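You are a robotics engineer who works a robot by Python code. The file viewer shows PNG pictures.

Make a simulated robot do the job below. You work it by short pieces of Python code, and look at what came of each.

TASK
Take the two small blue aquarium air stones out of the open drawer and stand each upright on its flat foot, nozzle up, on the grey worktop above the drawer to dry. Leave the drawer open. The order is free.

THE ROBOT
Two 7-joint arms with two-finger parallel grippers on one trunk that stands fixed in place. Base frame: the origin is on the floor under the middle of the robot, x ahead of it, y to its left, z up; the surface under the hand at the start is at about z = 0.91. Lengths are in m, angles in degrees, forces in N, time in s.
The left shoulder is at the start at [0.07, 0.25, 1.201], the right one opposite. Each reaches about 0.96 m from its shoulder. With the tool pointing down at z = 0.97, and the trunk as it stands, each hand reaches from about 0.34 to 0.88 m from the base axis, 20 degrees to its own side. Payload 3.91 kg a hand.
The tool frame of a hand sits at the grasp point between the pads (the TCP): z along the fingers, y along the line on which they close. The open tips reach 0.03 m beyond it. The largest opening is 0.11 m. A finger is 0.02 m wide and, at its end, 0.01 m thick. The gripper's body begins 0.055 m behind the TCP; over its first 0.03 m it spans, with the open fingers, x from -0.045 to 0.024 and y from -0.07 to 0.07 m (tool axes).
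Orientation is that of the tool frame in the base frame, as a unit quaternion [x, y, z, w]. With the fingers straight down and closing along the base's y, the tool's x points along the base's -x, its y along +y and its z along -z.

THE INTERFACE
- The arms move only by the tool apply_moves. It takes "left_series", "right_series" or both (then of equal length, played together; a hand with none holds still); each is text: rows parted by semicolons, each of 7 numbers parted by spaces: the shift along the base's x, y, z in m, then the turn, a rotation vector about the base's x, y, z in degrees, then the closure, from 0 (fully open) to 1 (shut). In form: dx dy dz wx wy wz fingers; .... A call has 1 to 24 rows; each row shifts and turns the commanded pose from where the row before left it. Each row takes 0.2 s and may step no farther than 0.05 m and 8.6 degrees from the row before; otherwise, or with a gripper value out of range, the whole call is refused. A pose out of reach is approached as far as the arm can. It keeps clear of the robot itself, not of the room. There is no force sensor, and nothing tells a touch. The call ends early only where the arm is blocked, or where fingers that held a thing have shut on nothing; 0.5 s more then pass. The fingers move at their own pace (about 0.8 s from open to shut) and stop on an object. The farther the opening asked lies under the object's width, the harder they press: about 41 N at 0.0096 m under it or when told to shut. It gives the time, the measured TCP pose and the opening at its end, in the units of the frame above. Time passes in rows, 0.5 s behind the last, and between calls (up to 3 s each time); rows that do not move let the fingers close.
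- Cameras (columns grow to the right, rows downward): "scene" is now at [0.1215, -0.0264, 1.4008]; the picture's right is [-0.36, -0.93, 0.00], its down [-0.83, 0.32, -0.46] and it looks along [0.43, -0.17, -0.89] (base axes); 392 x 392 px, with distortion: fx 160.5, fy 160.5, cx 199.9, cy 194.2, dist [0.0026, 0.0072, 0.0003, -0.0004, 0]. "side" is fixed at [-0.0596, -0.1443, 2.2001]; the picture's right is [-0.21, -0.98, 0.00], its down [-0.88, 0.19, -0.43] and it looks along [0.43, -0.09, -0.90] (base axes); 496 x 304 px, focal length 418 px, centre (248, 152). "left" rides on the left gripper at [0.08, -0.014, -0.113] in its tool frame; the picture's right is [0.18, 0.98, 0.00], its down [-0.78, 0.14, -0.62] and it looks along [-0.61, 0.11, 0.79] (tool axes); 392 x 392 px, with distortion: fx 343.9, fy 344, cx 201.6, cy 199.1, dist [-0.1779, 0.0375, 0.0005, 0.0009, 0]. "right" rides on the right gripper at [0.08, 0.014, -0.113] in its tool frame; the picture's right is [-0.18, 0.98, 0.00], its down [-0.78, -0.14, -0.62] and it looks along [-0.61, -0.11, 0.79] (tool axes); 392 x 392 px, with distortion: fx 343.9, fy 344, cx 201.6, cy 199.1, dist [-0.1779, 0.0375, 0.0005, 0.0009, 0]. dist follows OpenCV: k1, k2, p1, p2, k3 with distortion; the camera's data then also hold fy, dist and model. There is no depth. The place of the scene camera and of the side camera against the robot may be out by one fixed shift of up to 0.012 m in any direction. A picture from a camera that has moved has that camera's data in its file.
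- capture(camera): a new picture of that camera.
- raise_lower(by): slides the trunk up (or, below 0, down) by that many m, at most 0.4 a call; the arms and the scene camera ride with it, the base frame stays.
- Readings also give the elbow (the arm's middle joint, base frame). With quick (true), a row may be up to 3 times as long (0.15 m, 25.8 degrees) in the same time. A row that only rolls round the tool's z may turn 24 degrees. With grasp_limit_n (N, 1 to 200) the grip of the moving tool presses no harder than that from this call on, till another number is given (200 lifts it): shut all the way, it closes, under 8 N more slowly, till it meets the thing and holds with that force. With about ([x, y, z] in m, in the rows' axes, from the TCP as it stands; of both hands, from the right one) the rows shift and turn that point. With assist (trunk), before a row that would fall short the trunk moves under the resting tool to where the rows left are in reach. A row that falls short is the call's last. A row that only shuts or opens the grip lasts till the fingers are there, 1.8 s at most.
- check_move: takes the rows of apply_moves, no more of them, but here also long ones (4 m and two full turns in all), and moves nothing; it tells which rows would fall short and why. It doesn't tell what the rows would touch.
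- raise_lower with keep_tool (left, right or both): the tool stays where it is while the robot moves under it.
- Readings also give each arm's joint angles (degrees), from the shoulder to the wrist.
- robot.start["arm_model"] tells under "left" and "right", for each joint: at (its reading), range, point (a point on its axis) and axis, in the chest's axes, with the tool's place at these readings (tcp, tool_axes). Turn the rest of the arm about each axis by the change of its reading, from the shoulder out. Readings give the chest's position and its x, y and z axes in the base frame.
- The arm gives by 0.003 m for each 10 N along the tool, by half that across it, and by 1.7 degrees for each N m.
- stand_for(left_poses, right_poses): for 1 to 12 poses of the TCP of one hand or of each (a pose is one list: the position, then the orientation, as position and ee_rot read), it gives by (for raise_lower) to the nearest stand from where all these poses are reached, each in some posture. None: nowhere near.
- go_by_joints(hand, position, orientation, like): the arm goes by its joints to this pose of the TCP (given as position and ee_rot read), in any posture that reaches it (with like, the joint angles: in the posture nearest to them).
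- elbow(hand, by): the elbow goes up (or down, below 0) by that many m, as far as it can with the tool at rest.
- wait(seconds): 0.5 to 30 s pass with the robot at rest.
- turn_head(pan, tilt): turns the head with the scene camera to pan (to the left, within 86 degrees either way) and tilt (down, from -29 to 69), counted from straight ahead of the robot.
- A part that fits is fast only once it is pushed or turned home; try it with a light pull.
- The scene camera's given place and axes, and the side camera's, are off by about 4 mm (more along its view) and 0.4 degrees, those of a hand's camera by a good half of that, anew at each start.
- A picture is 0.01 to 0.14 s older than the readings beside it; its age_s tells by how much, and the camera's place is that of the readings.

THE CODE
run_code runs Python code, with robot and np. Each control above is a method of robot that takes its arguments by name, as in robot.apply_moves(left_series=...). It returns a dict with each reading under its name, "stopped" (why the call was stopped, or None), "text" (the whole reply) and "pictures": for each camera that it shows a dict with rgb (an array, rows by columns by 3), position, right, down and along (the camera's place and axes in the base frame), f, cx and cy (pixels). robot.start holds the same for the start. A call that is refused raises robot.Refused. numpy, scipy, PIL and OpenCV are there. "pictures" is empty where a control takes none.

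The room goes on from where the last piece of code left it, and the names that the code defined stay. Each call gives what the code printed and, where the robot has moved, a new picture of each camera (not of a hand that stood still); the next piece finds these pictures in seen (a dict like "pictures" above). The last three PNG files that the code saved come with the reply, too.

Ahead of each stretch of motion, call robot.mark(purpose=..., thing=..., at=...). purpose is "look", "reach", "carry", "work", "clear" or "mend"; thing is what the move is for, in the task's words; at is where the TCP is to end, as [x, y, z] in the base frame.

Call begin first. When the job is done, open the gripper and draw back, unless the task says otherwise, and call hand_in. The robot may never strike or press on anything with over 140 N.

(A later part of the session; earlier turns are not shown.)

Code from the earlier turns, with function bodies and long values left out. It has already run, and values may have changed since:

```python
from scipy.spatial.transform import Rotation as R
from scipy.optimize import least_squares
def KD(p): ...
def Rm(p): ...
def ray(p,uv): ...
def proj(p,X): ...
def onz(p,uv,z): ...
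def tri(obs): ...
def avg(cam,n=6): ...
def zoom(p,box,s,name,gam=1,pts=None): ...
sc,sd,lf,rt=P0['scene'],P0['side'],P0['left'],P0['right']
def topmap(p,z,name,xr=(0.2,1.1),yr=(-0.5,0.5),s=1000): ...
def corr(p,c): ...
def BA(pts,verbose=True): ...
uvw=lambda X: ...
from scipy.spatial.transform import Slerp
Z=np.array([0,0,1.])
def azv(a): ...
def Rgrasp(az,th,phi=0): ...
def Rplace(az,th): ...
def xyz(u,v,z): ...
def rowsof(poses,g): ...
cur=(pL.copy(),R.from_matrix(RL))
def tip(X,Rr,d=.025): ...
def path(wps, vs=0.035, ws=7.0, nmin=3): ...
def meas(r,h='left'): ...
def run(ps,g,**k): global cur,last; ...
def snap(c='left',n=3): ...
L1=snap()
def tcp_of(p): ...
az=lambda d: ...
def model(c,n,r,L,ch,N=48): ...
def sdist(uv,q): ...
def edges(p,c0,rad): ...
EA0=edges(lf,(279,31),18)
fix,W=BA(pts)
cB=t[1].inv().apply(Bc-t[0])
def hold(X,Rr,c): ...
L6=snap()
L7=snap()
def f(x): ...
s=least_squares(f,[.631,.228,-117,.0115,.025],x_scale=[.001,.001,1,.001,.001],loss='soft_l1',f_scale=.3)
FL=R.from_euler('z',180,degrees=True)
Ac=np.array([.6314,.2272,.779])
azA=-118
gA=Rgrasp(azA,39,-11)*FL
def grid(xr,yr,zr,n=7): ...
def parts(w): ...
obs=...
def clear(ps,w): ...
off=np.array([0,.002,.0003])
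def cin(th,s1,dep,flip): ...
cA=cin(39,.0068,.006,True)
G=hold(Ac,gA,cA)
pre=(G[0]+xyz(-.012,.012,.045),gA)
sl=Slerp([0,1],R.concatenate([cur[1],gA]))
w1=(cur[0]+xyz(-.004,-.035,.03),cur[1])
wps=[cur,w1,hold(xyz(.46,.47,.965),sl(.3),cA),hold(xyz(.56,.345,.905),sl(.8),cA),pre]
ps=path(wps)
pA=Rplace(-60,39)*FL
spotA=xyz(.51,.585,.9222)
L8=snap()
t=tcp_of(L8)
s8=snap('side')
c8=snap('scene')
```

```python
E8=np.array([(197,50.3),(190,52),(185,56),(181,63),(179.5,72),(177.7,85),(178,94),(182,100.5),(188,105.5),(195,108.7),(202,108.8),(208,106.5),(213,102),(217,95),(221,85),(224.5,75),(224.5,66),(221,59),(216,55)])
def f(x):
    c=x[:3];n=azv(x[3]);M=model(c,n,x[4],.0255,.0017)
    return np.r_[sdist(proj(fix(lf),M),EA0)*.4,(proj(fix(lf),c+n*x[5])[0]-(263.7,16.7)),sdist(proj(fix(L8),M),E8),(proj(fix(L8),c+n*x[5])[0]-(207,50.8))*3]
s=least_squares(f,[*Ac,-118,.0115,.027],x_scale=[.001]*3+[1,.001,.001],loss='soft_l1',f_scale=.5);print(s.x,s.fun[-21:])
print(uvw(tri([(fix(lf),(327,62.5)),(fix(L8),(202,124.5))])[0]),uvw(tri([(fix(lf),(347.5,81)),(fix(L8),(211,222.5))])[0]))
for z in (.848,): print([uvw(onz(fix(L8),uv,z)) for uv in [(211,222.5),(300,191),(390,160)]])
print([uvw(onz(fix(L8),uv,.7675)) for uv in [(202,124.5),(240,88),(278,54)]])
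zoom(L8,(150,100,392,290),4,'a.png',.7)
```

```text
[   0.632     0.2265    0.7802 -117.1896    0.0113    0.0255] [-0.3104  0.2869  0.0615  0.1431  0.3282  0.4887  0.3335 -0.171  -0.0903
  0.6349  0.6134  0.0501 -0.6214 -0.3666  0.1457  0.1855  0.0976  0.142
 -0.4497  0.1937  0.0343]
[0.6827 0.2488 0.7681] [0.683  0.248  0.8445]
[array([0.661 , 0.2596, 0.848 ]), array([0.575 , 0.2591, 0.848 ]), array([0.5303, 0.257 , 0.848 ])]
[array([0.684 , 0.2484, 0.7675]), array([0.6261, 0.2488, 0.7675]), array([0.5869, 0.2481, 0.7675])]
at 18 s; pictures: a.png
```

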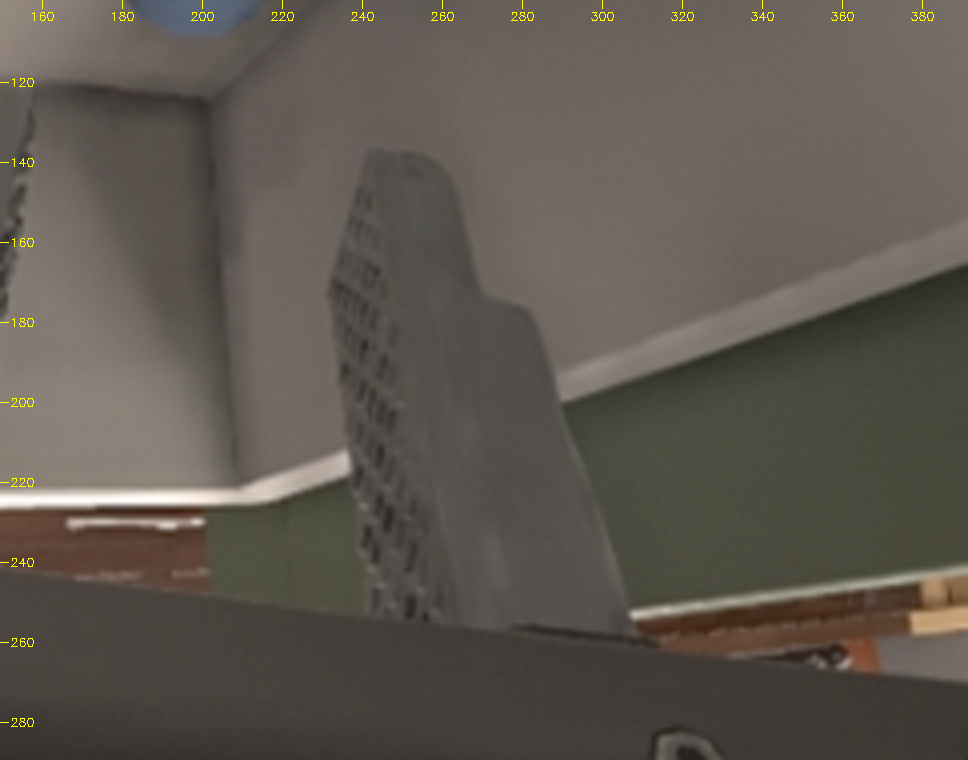

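```python
off=np.array([0,.003,0]); Ac=np.array([.632,.2267,.7797]); azA=-117.3
gA=Rgrasp(azA,39,-10)*FL; G=hold(Ac,gA,cA)
mid=(G[0]+azv(azA)*.004+[.002,-.001,.016],gA)
ps=path([cur,mid,G],vs=.016); print(clear(ps,.036))
robot.mark(purpose='reach',thing='blue air stone by the drawer front',at=[float(v) for v in G[0]+off])
run(ps,.68)
L9=snap(); t=tcp_of(L9); print(t[0],t[0]-cur[0],np.degrees((t[1]*cur[1].inv()).as_rotvec()))
zoom(L9,(120,90,280,230),7,'a.png',.6,proj(fix(L9),np.vstack([model(Ac,azv(azA),.0115,.0255,.0015,16),Ac+azv(azA)*.026])))
```

```text
{('finger', 'floor'): 0.0019, ('finger', 'wall'): 0.0107, ('finger', 'front'): 0.0234, ('body', 'wall'): 0.0101, ('body', 'front'): 0.0165}
5 rows; stopped None pos [0.6267 0.2075 0.8051] err [-0.0007  0.0016  0.0022] [ 0.1804  0.1929 -0.1509] w 0.0366 [75.8, 23.1, -107.1, 84.0, -126.5, 98.6, -52.2] [0.4309, 0.3873, 1.1033] [0.0054, -0.0006, 1.2025]
[0.6286 0.2082 0.8044] [0.0012 0.0023 0.0014] [ 0.1479  0.0746 -0.1898]
at 20 s; pictures: scene, left, side, a.png
```

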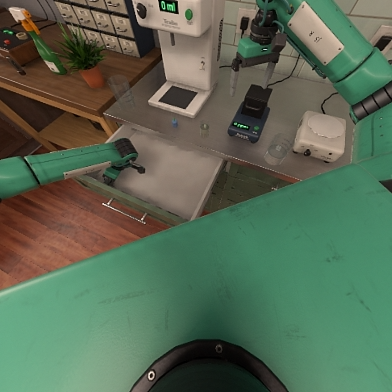

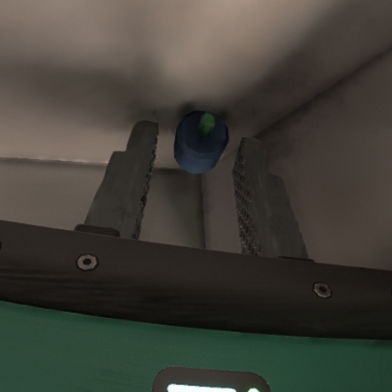

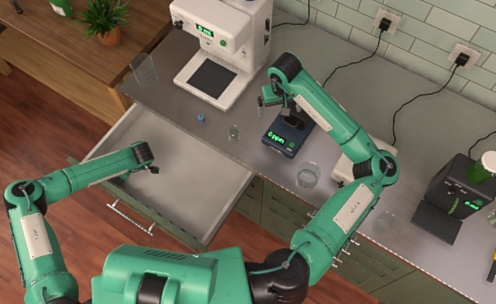

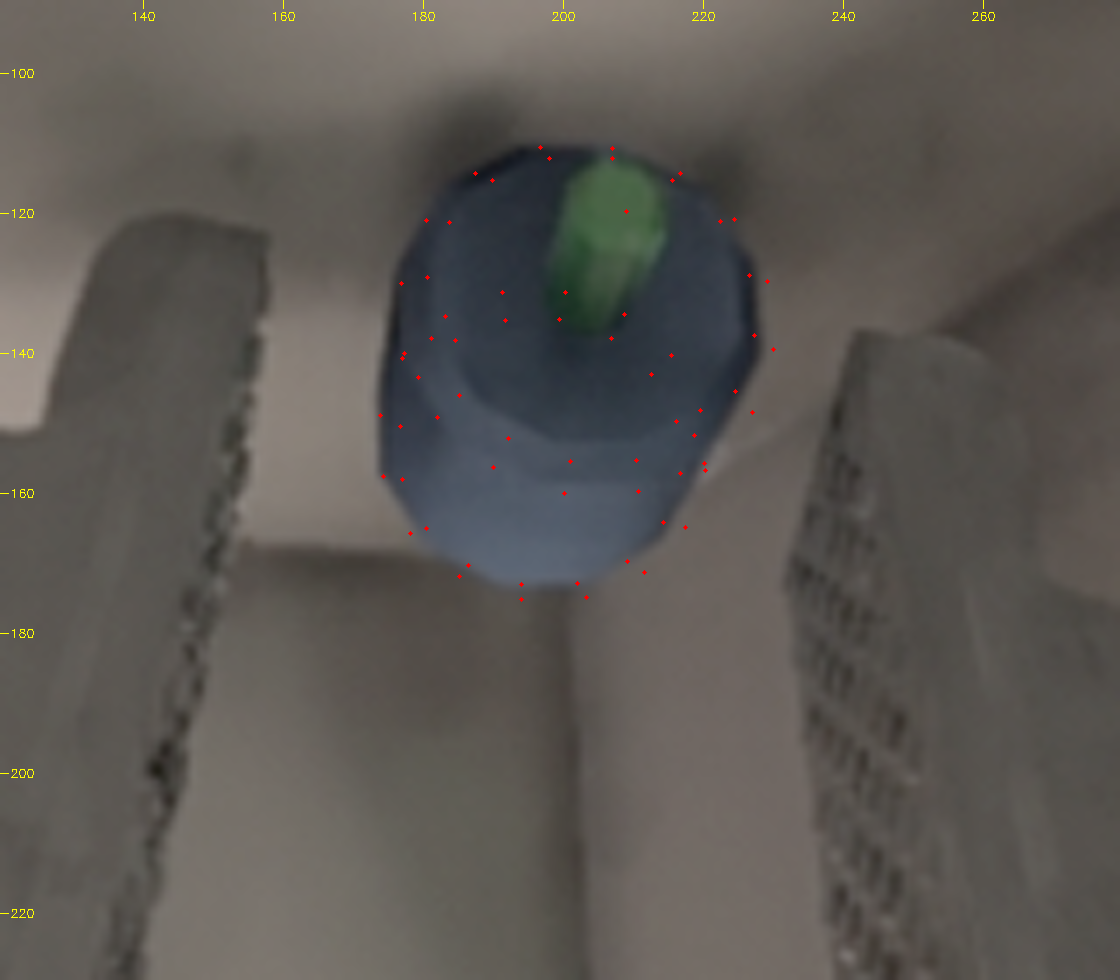

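```python
c=t[1].inv().apply(Ac-t[0]); print(c)
g2=(cur[0]+[0,0,-.0025]+azv(azA+90)*0,gA)
robot.mark(purpose='reach',thing='blue air stone by the drawer front',at=[float(v) for v in t[0]+[0,0,-.0025]])
run([cur,g2,g2],[.68,1],grasp_limit_n=15)
L10=snap(); t=tcp_of(L10); print(t[0],t[0]-cur[0],np.degrees((t[1]*cur[1].inv()).as_rotvec()),t[1].inv().apply(Ac-t[0]))
zoom(L10,(120,90,280,230),7,'a.png',.6,proj(fix(L10),np.vstack([model(Ac,azv(azA),.0115,.0255,.0015,16),Ac+azv(azA)*.026])))
```

```text
[0.002  0.0011 0.0309]
2 rows; stopped None pos [0.6258 0.2078 0.8018] err [-0.0016  0.0019  0.0014] [ 0.1528 -0.2497 -0.143 ] w 0.023 [75.6, 23.0, -107.3, 84.0, -126.9, 98.4, -51.7] [0.4306, 0.3888, 1.1015] [0.0054, -0.0007, 1.2024]
[0.6275 0.2075 0.8021] [0.0001 0.0016 0.0017] [ 0.2828 -0.2927 -0.0666] [-0.0002  0.0009  0.0299]
at 22 s; pictures: scene, left, side, a.png
```

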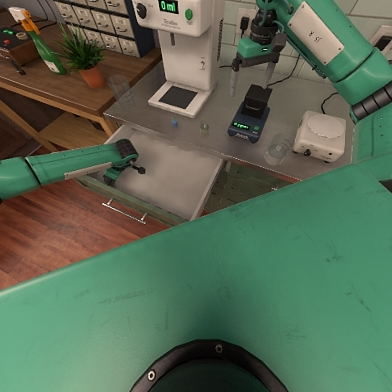

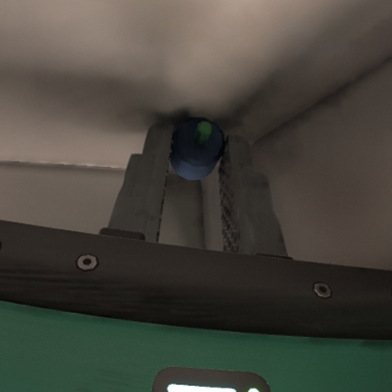

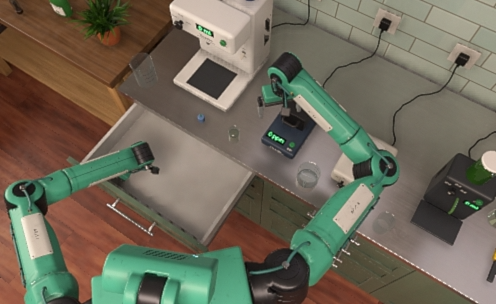

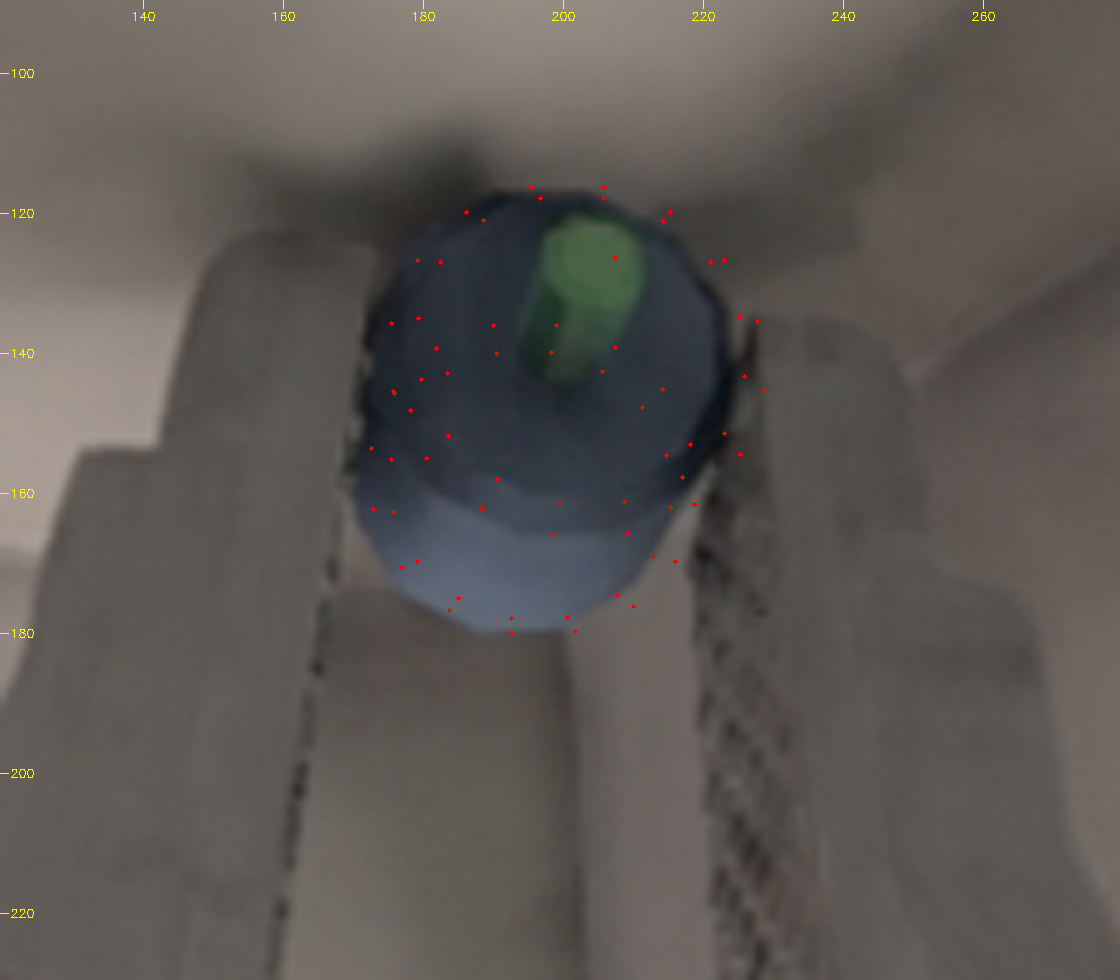

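```python
cA=np.array([0,0,.0293]); off=np.array([-.0005,.002,.0005])
pA=Rplace(-60,39)*FL; spotA=xyz(.505,.59,.9225)
sl=Slerp([0,1],R.concatenate([gA,pA]))
wps=[cur,(cur[0]+xyz(-.006,.012,.04),gA),hold(xyz(.575,.36,.895),sl(.3),cA),hold(xyz(.52,.53,.97),sl(.85),cA),hold(spotA+[0,0,.012],pA,cA)]
ps=path(wps); cl=clear(ps[2:],.023); print(len(ps),cl)
ck=robot.check_move(left_series=rowsof(ps,1))['text'];print(ck)
if 'every row' in ck and min(cl.values())>.01:
    robot.mark(purpose='carry',thing='second blue air stone, upright onto the grey worktop',at=[float(v) for v in hold(spotA,pA,cA)[0]+off])
    run(ps,1)
    L11=snap(); t=tcp_of(L11); print(t[0],t[0]-cur[0],np.degrees((t[1]*cur[1].inv()).as_rotvec()),t[0]+t[1].apply(cA))
    c=t[0]+t[1].apply(cA)
    zoom(L11,(120,90,280,230),7,'a.png',.8,proj(fix(L11),np.vstack([model(c,Z,.0115,.0255,.0015,16),c+Z*.026])))
    c11=snap('scene');zoom(c11,(110,70,200,145),12,'b.png',.8)
```

```text
20 {('finger', 'wall'): 0.0286, ('finger', 'top'): 0.0163}
every row is in reach
19 rows; stopped None pos [ 0.7608 -0.0404  0.9526] err [-0.0026  0.002   0.0002] [ 0.2367 -0.0179 -0.1023] w 0.023 [63.9, 17.0, -64.6, 72.4, -106.6, 47.7, -16.5] [0.4213, 0.3495, 1.0391] [0.0056, -0.0009, 1.2025]
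[ 0.7614 -0.0406  0.9524] [-0.002   0.0018 -0.    ] [0.1251 0.0886 0.0357] [ 0.7728 -0.0603  0.9339]
at 26 s; pictures: scene, left, side, a.png, b.png
```

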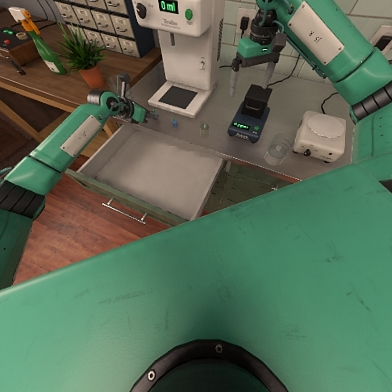

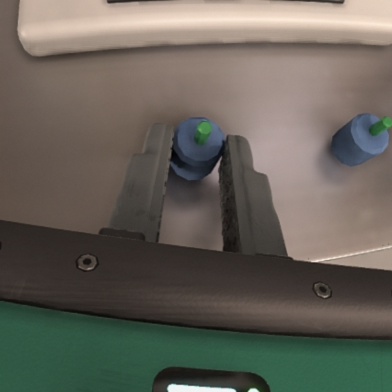

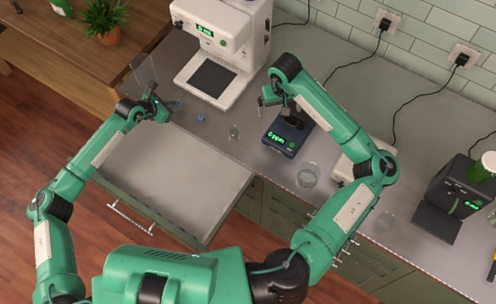

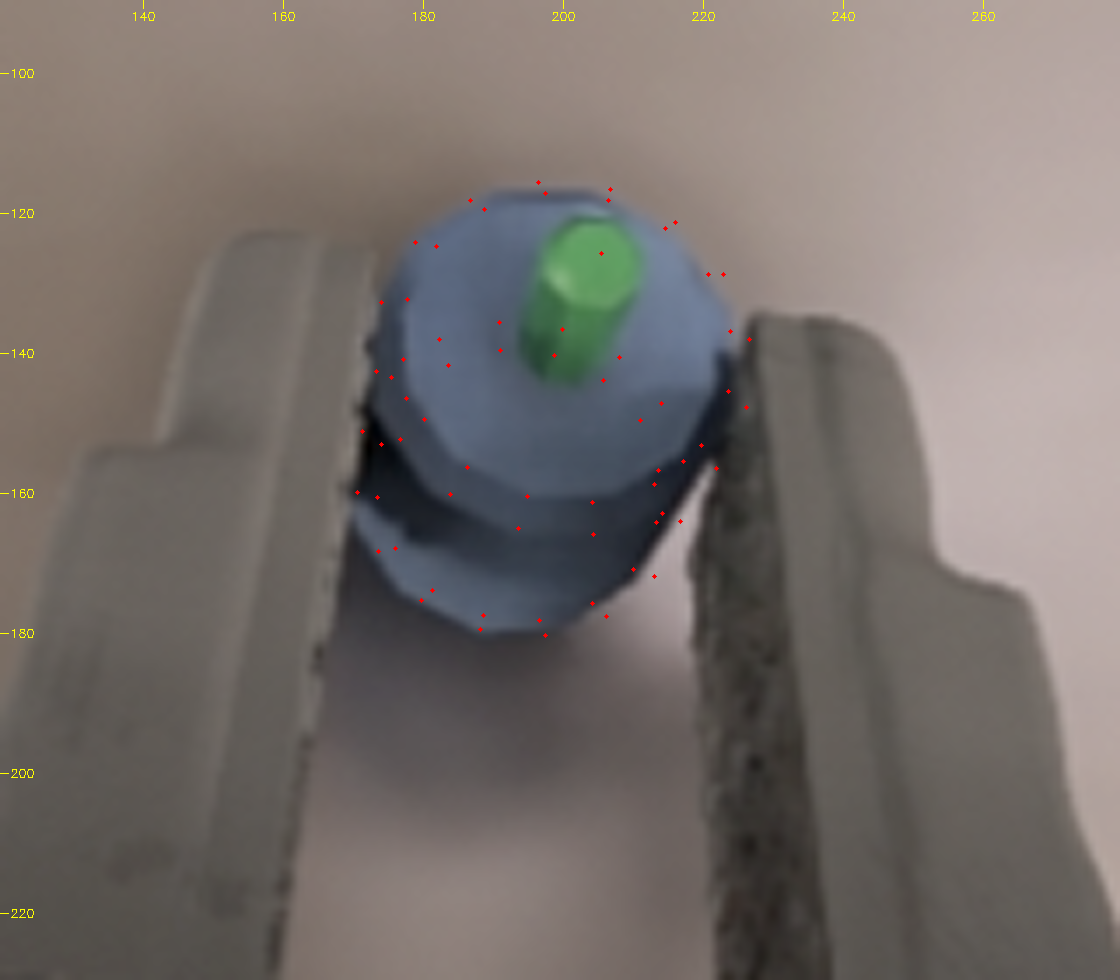

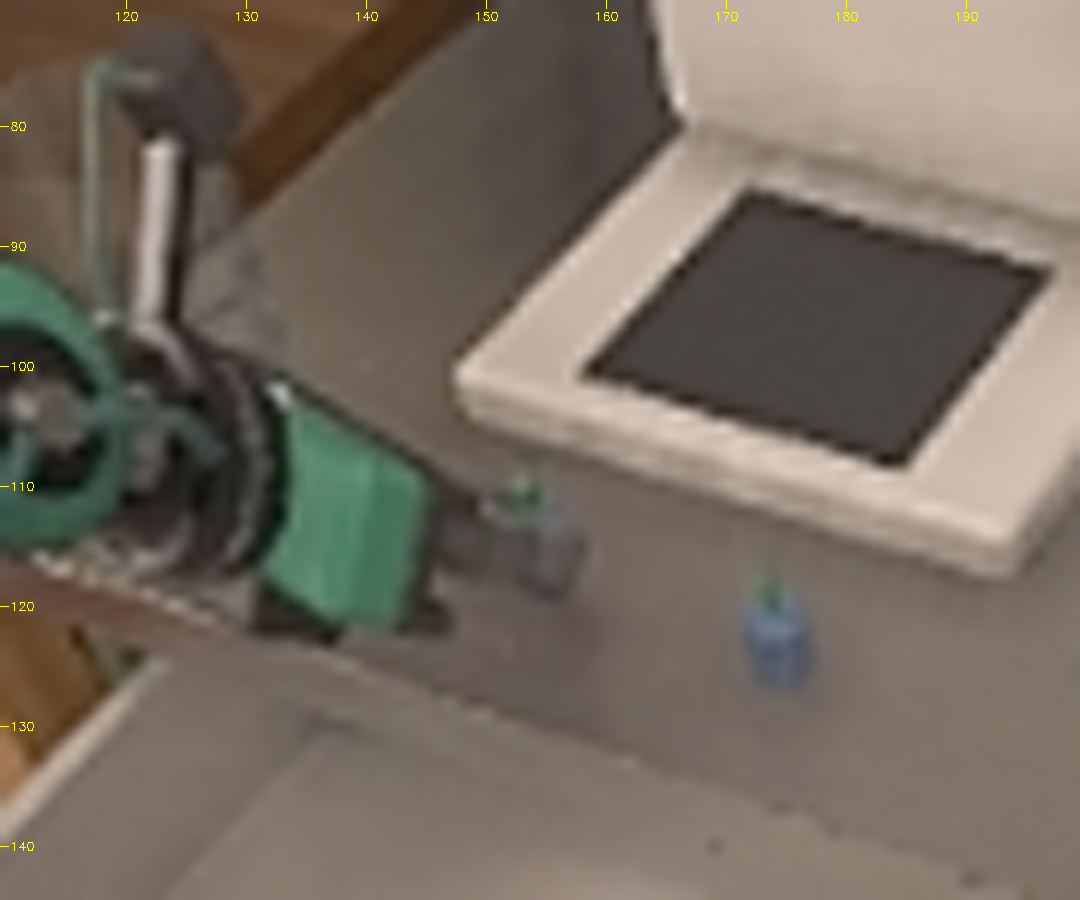

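```python
robot.mark(purpose='carry',thing='second blue air stone, upright onto the grey worktop',at=[float(v) for v in t[0]-[0,0,.0122]])
run(path([cur,(cur[0]-[0,0,.0122],cur[1])],vs=.01),1)
L12=snap(); t=tcp_of(L12); print(t[0]+t[1].apply(cA))
zoom(L12,(120,90,280,230),6,'a.png',.8)
robot.mark(purpose='clear',thing='second blue air stone standing on the worktop',at=[float(v) for v in t[0]])
run([cur,cur],.62)
L13=snap(); zoom(L13,(120,90,280,230),6,'b.png',.8)
```

```text
3 rows; stopped None pos [ 0.7619 -0.0388  0.9446] err [-0.0015  0.0036  0.0044] [ 0.0709 -0.0985 -0.1721] w 0.023 [63.2, 16.7, -64.7, 71.4, -106.3, 46.8, -17.7] [0.4209, 0.3481, 1.0394] [0.0053, -0.0011, 1.2021]
[ 0.7745 -0.06    0.9261]
1 rows; stopped None pos [ 0.7619 -0.0406  0.9428] err [-0.0015  0.0018  0.0026] [ 0.0709 -0.0985 -0.1721] w 0.0416 [63.1, 16.7, -64.7, 71.4, -106.3, 46.7, -17.8] [0.4193, 0.3468, 1.0341] [0.0058, -0.0008, 1.2017]
at 28 s; pictures: scene, left, side, a.png, b.png
```

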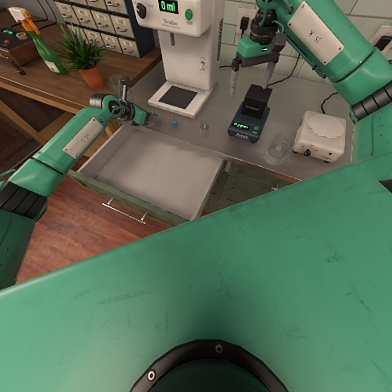

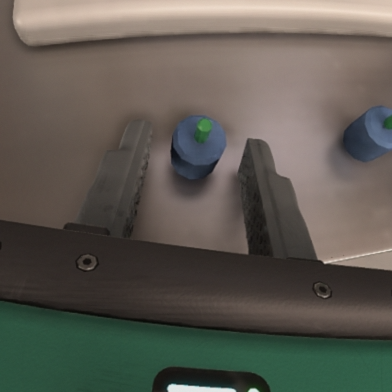

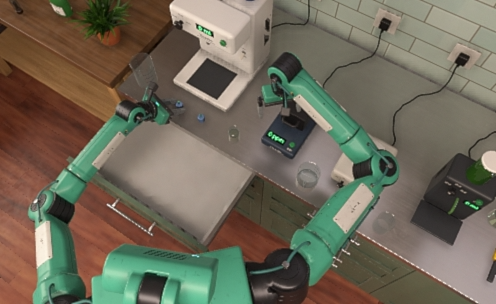

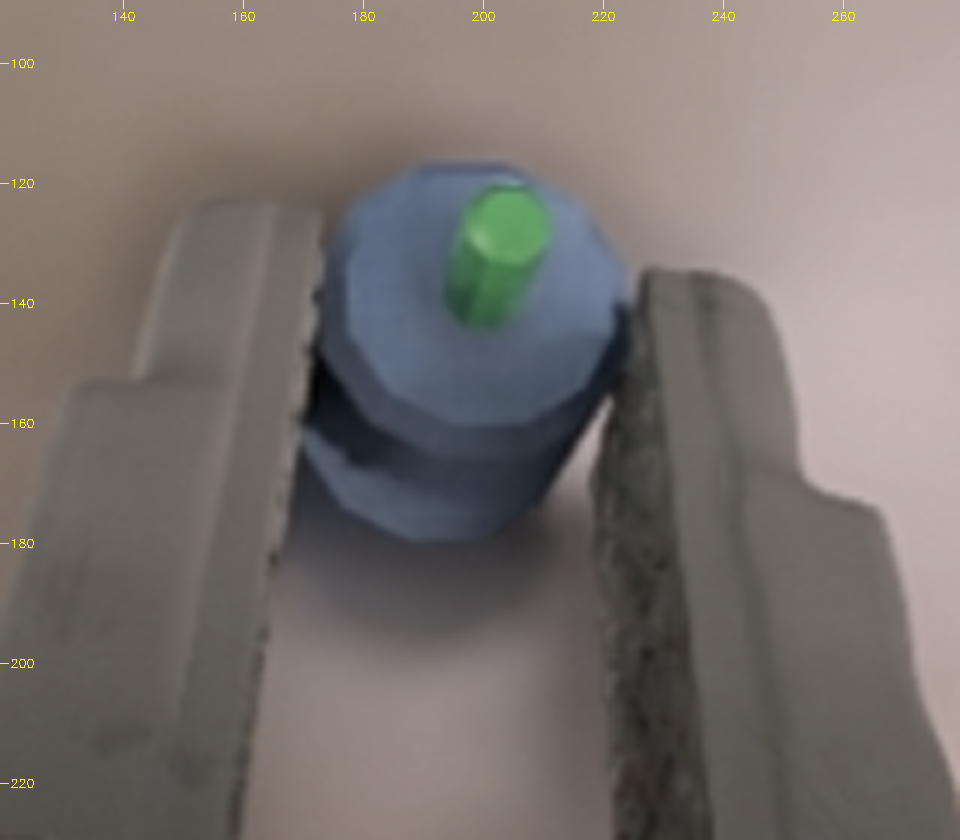

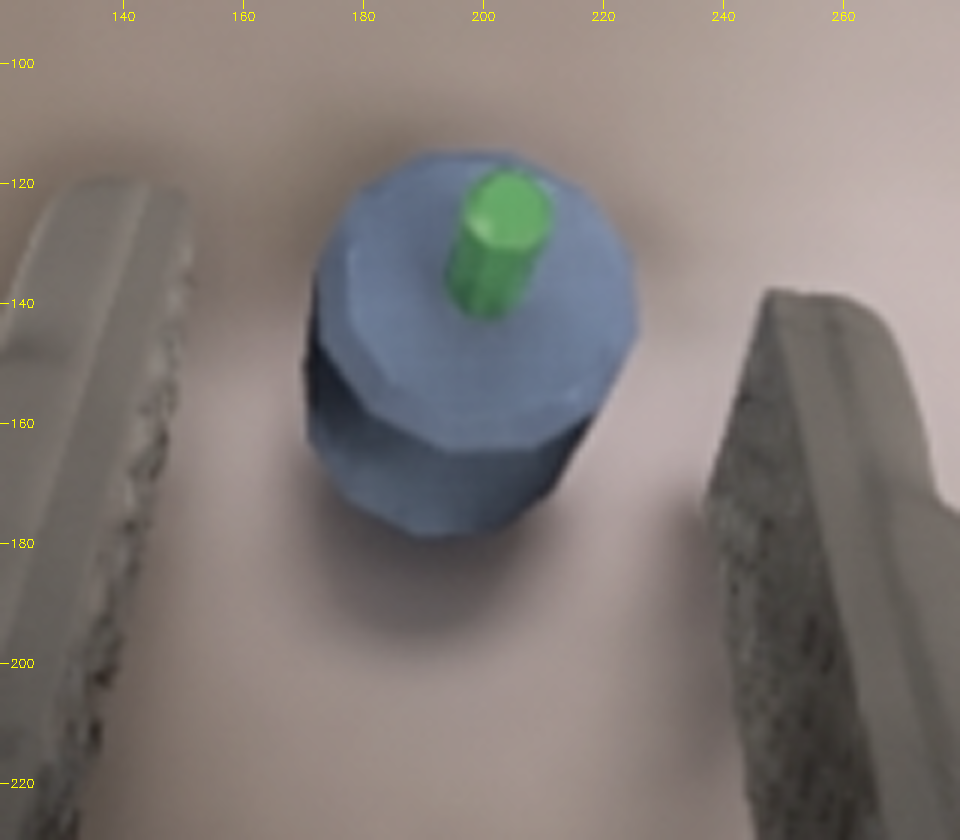

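```python
b=-azv(-60)
ps=path([cur,(cur[0]+b*.035+Z*.035,cur[1]),(cur[0]+b*.12+Z*.15,cur[1])]); n=len(ps)-1
robot.mark(purpose='clear',thing='air stones standing on the worktop',at=[float(v) for v in ps[-1][0]+off])
run(ps,[.62,.62,.5]+[0]*(n-3))
sF=snap('side');cF=snap('scene')
zoom(cF,(50,70,260,220),5,'a.png',.8,[(63,165.7),(59.3,168.5)])
zoom(sF,(55,40,285,260),4,'b.png',.8,[(69,155.5),(207,249)])
zoom(cF,(140,100,190,140),16,'c.png',.8)
```

```text
8 rows; stopped None pos [0.7013 0.0623 1.0905] err [-0.0021  0.0008  0.0003] [ 0.2272 -0.2512  0.2116] w 0.1098 [69.6, 33.6, -58.6, 94.0, -100.5, 59.4, -7.9] [0.3951, 0.4589, 1.0928] [0.0052, -0.0002, 1.2016]
at 30 s; pictures: scene, left, side, a.png, b.png, c.png
```

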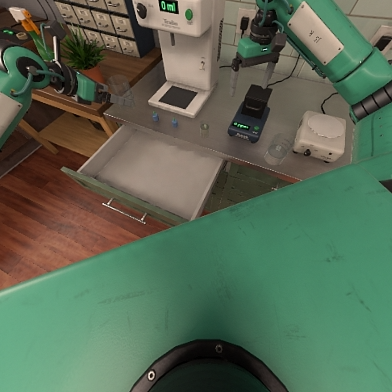

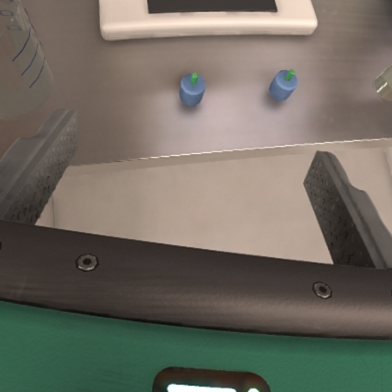

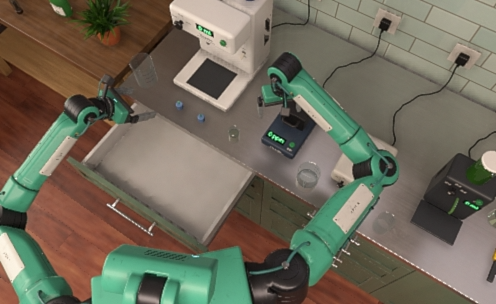

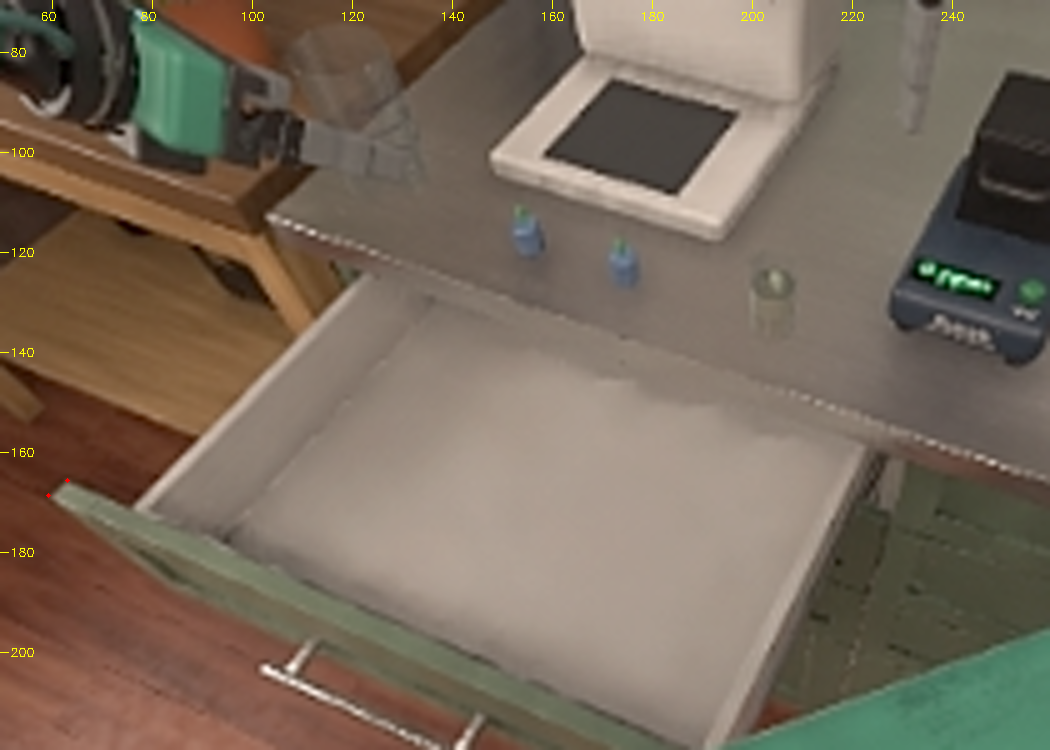

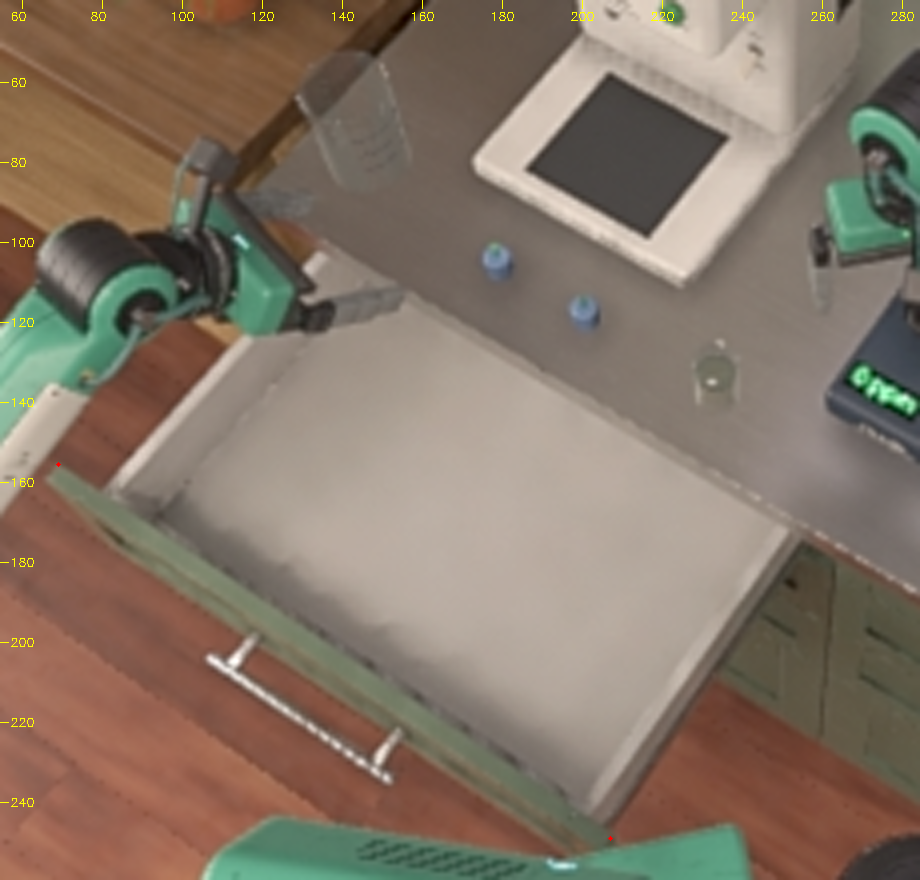

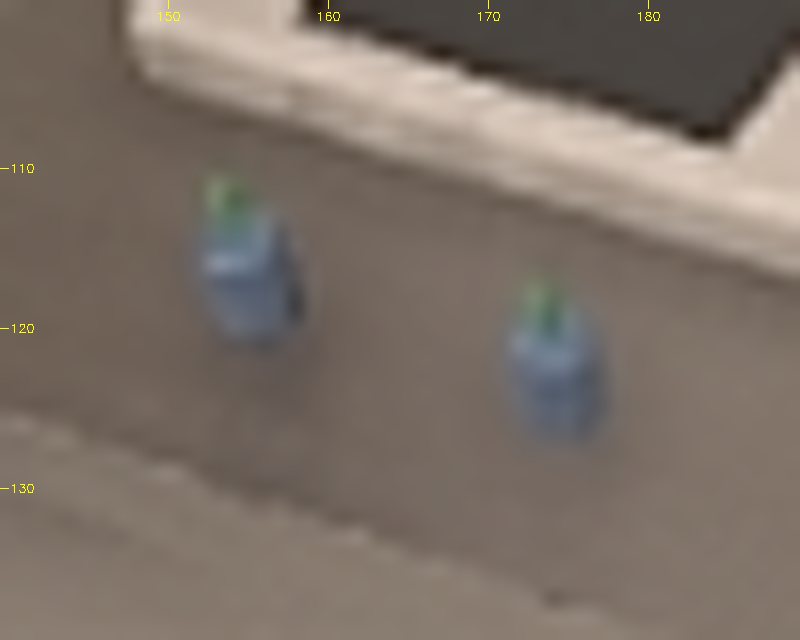

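Request:
hand_in()

```text
Handed in.
```

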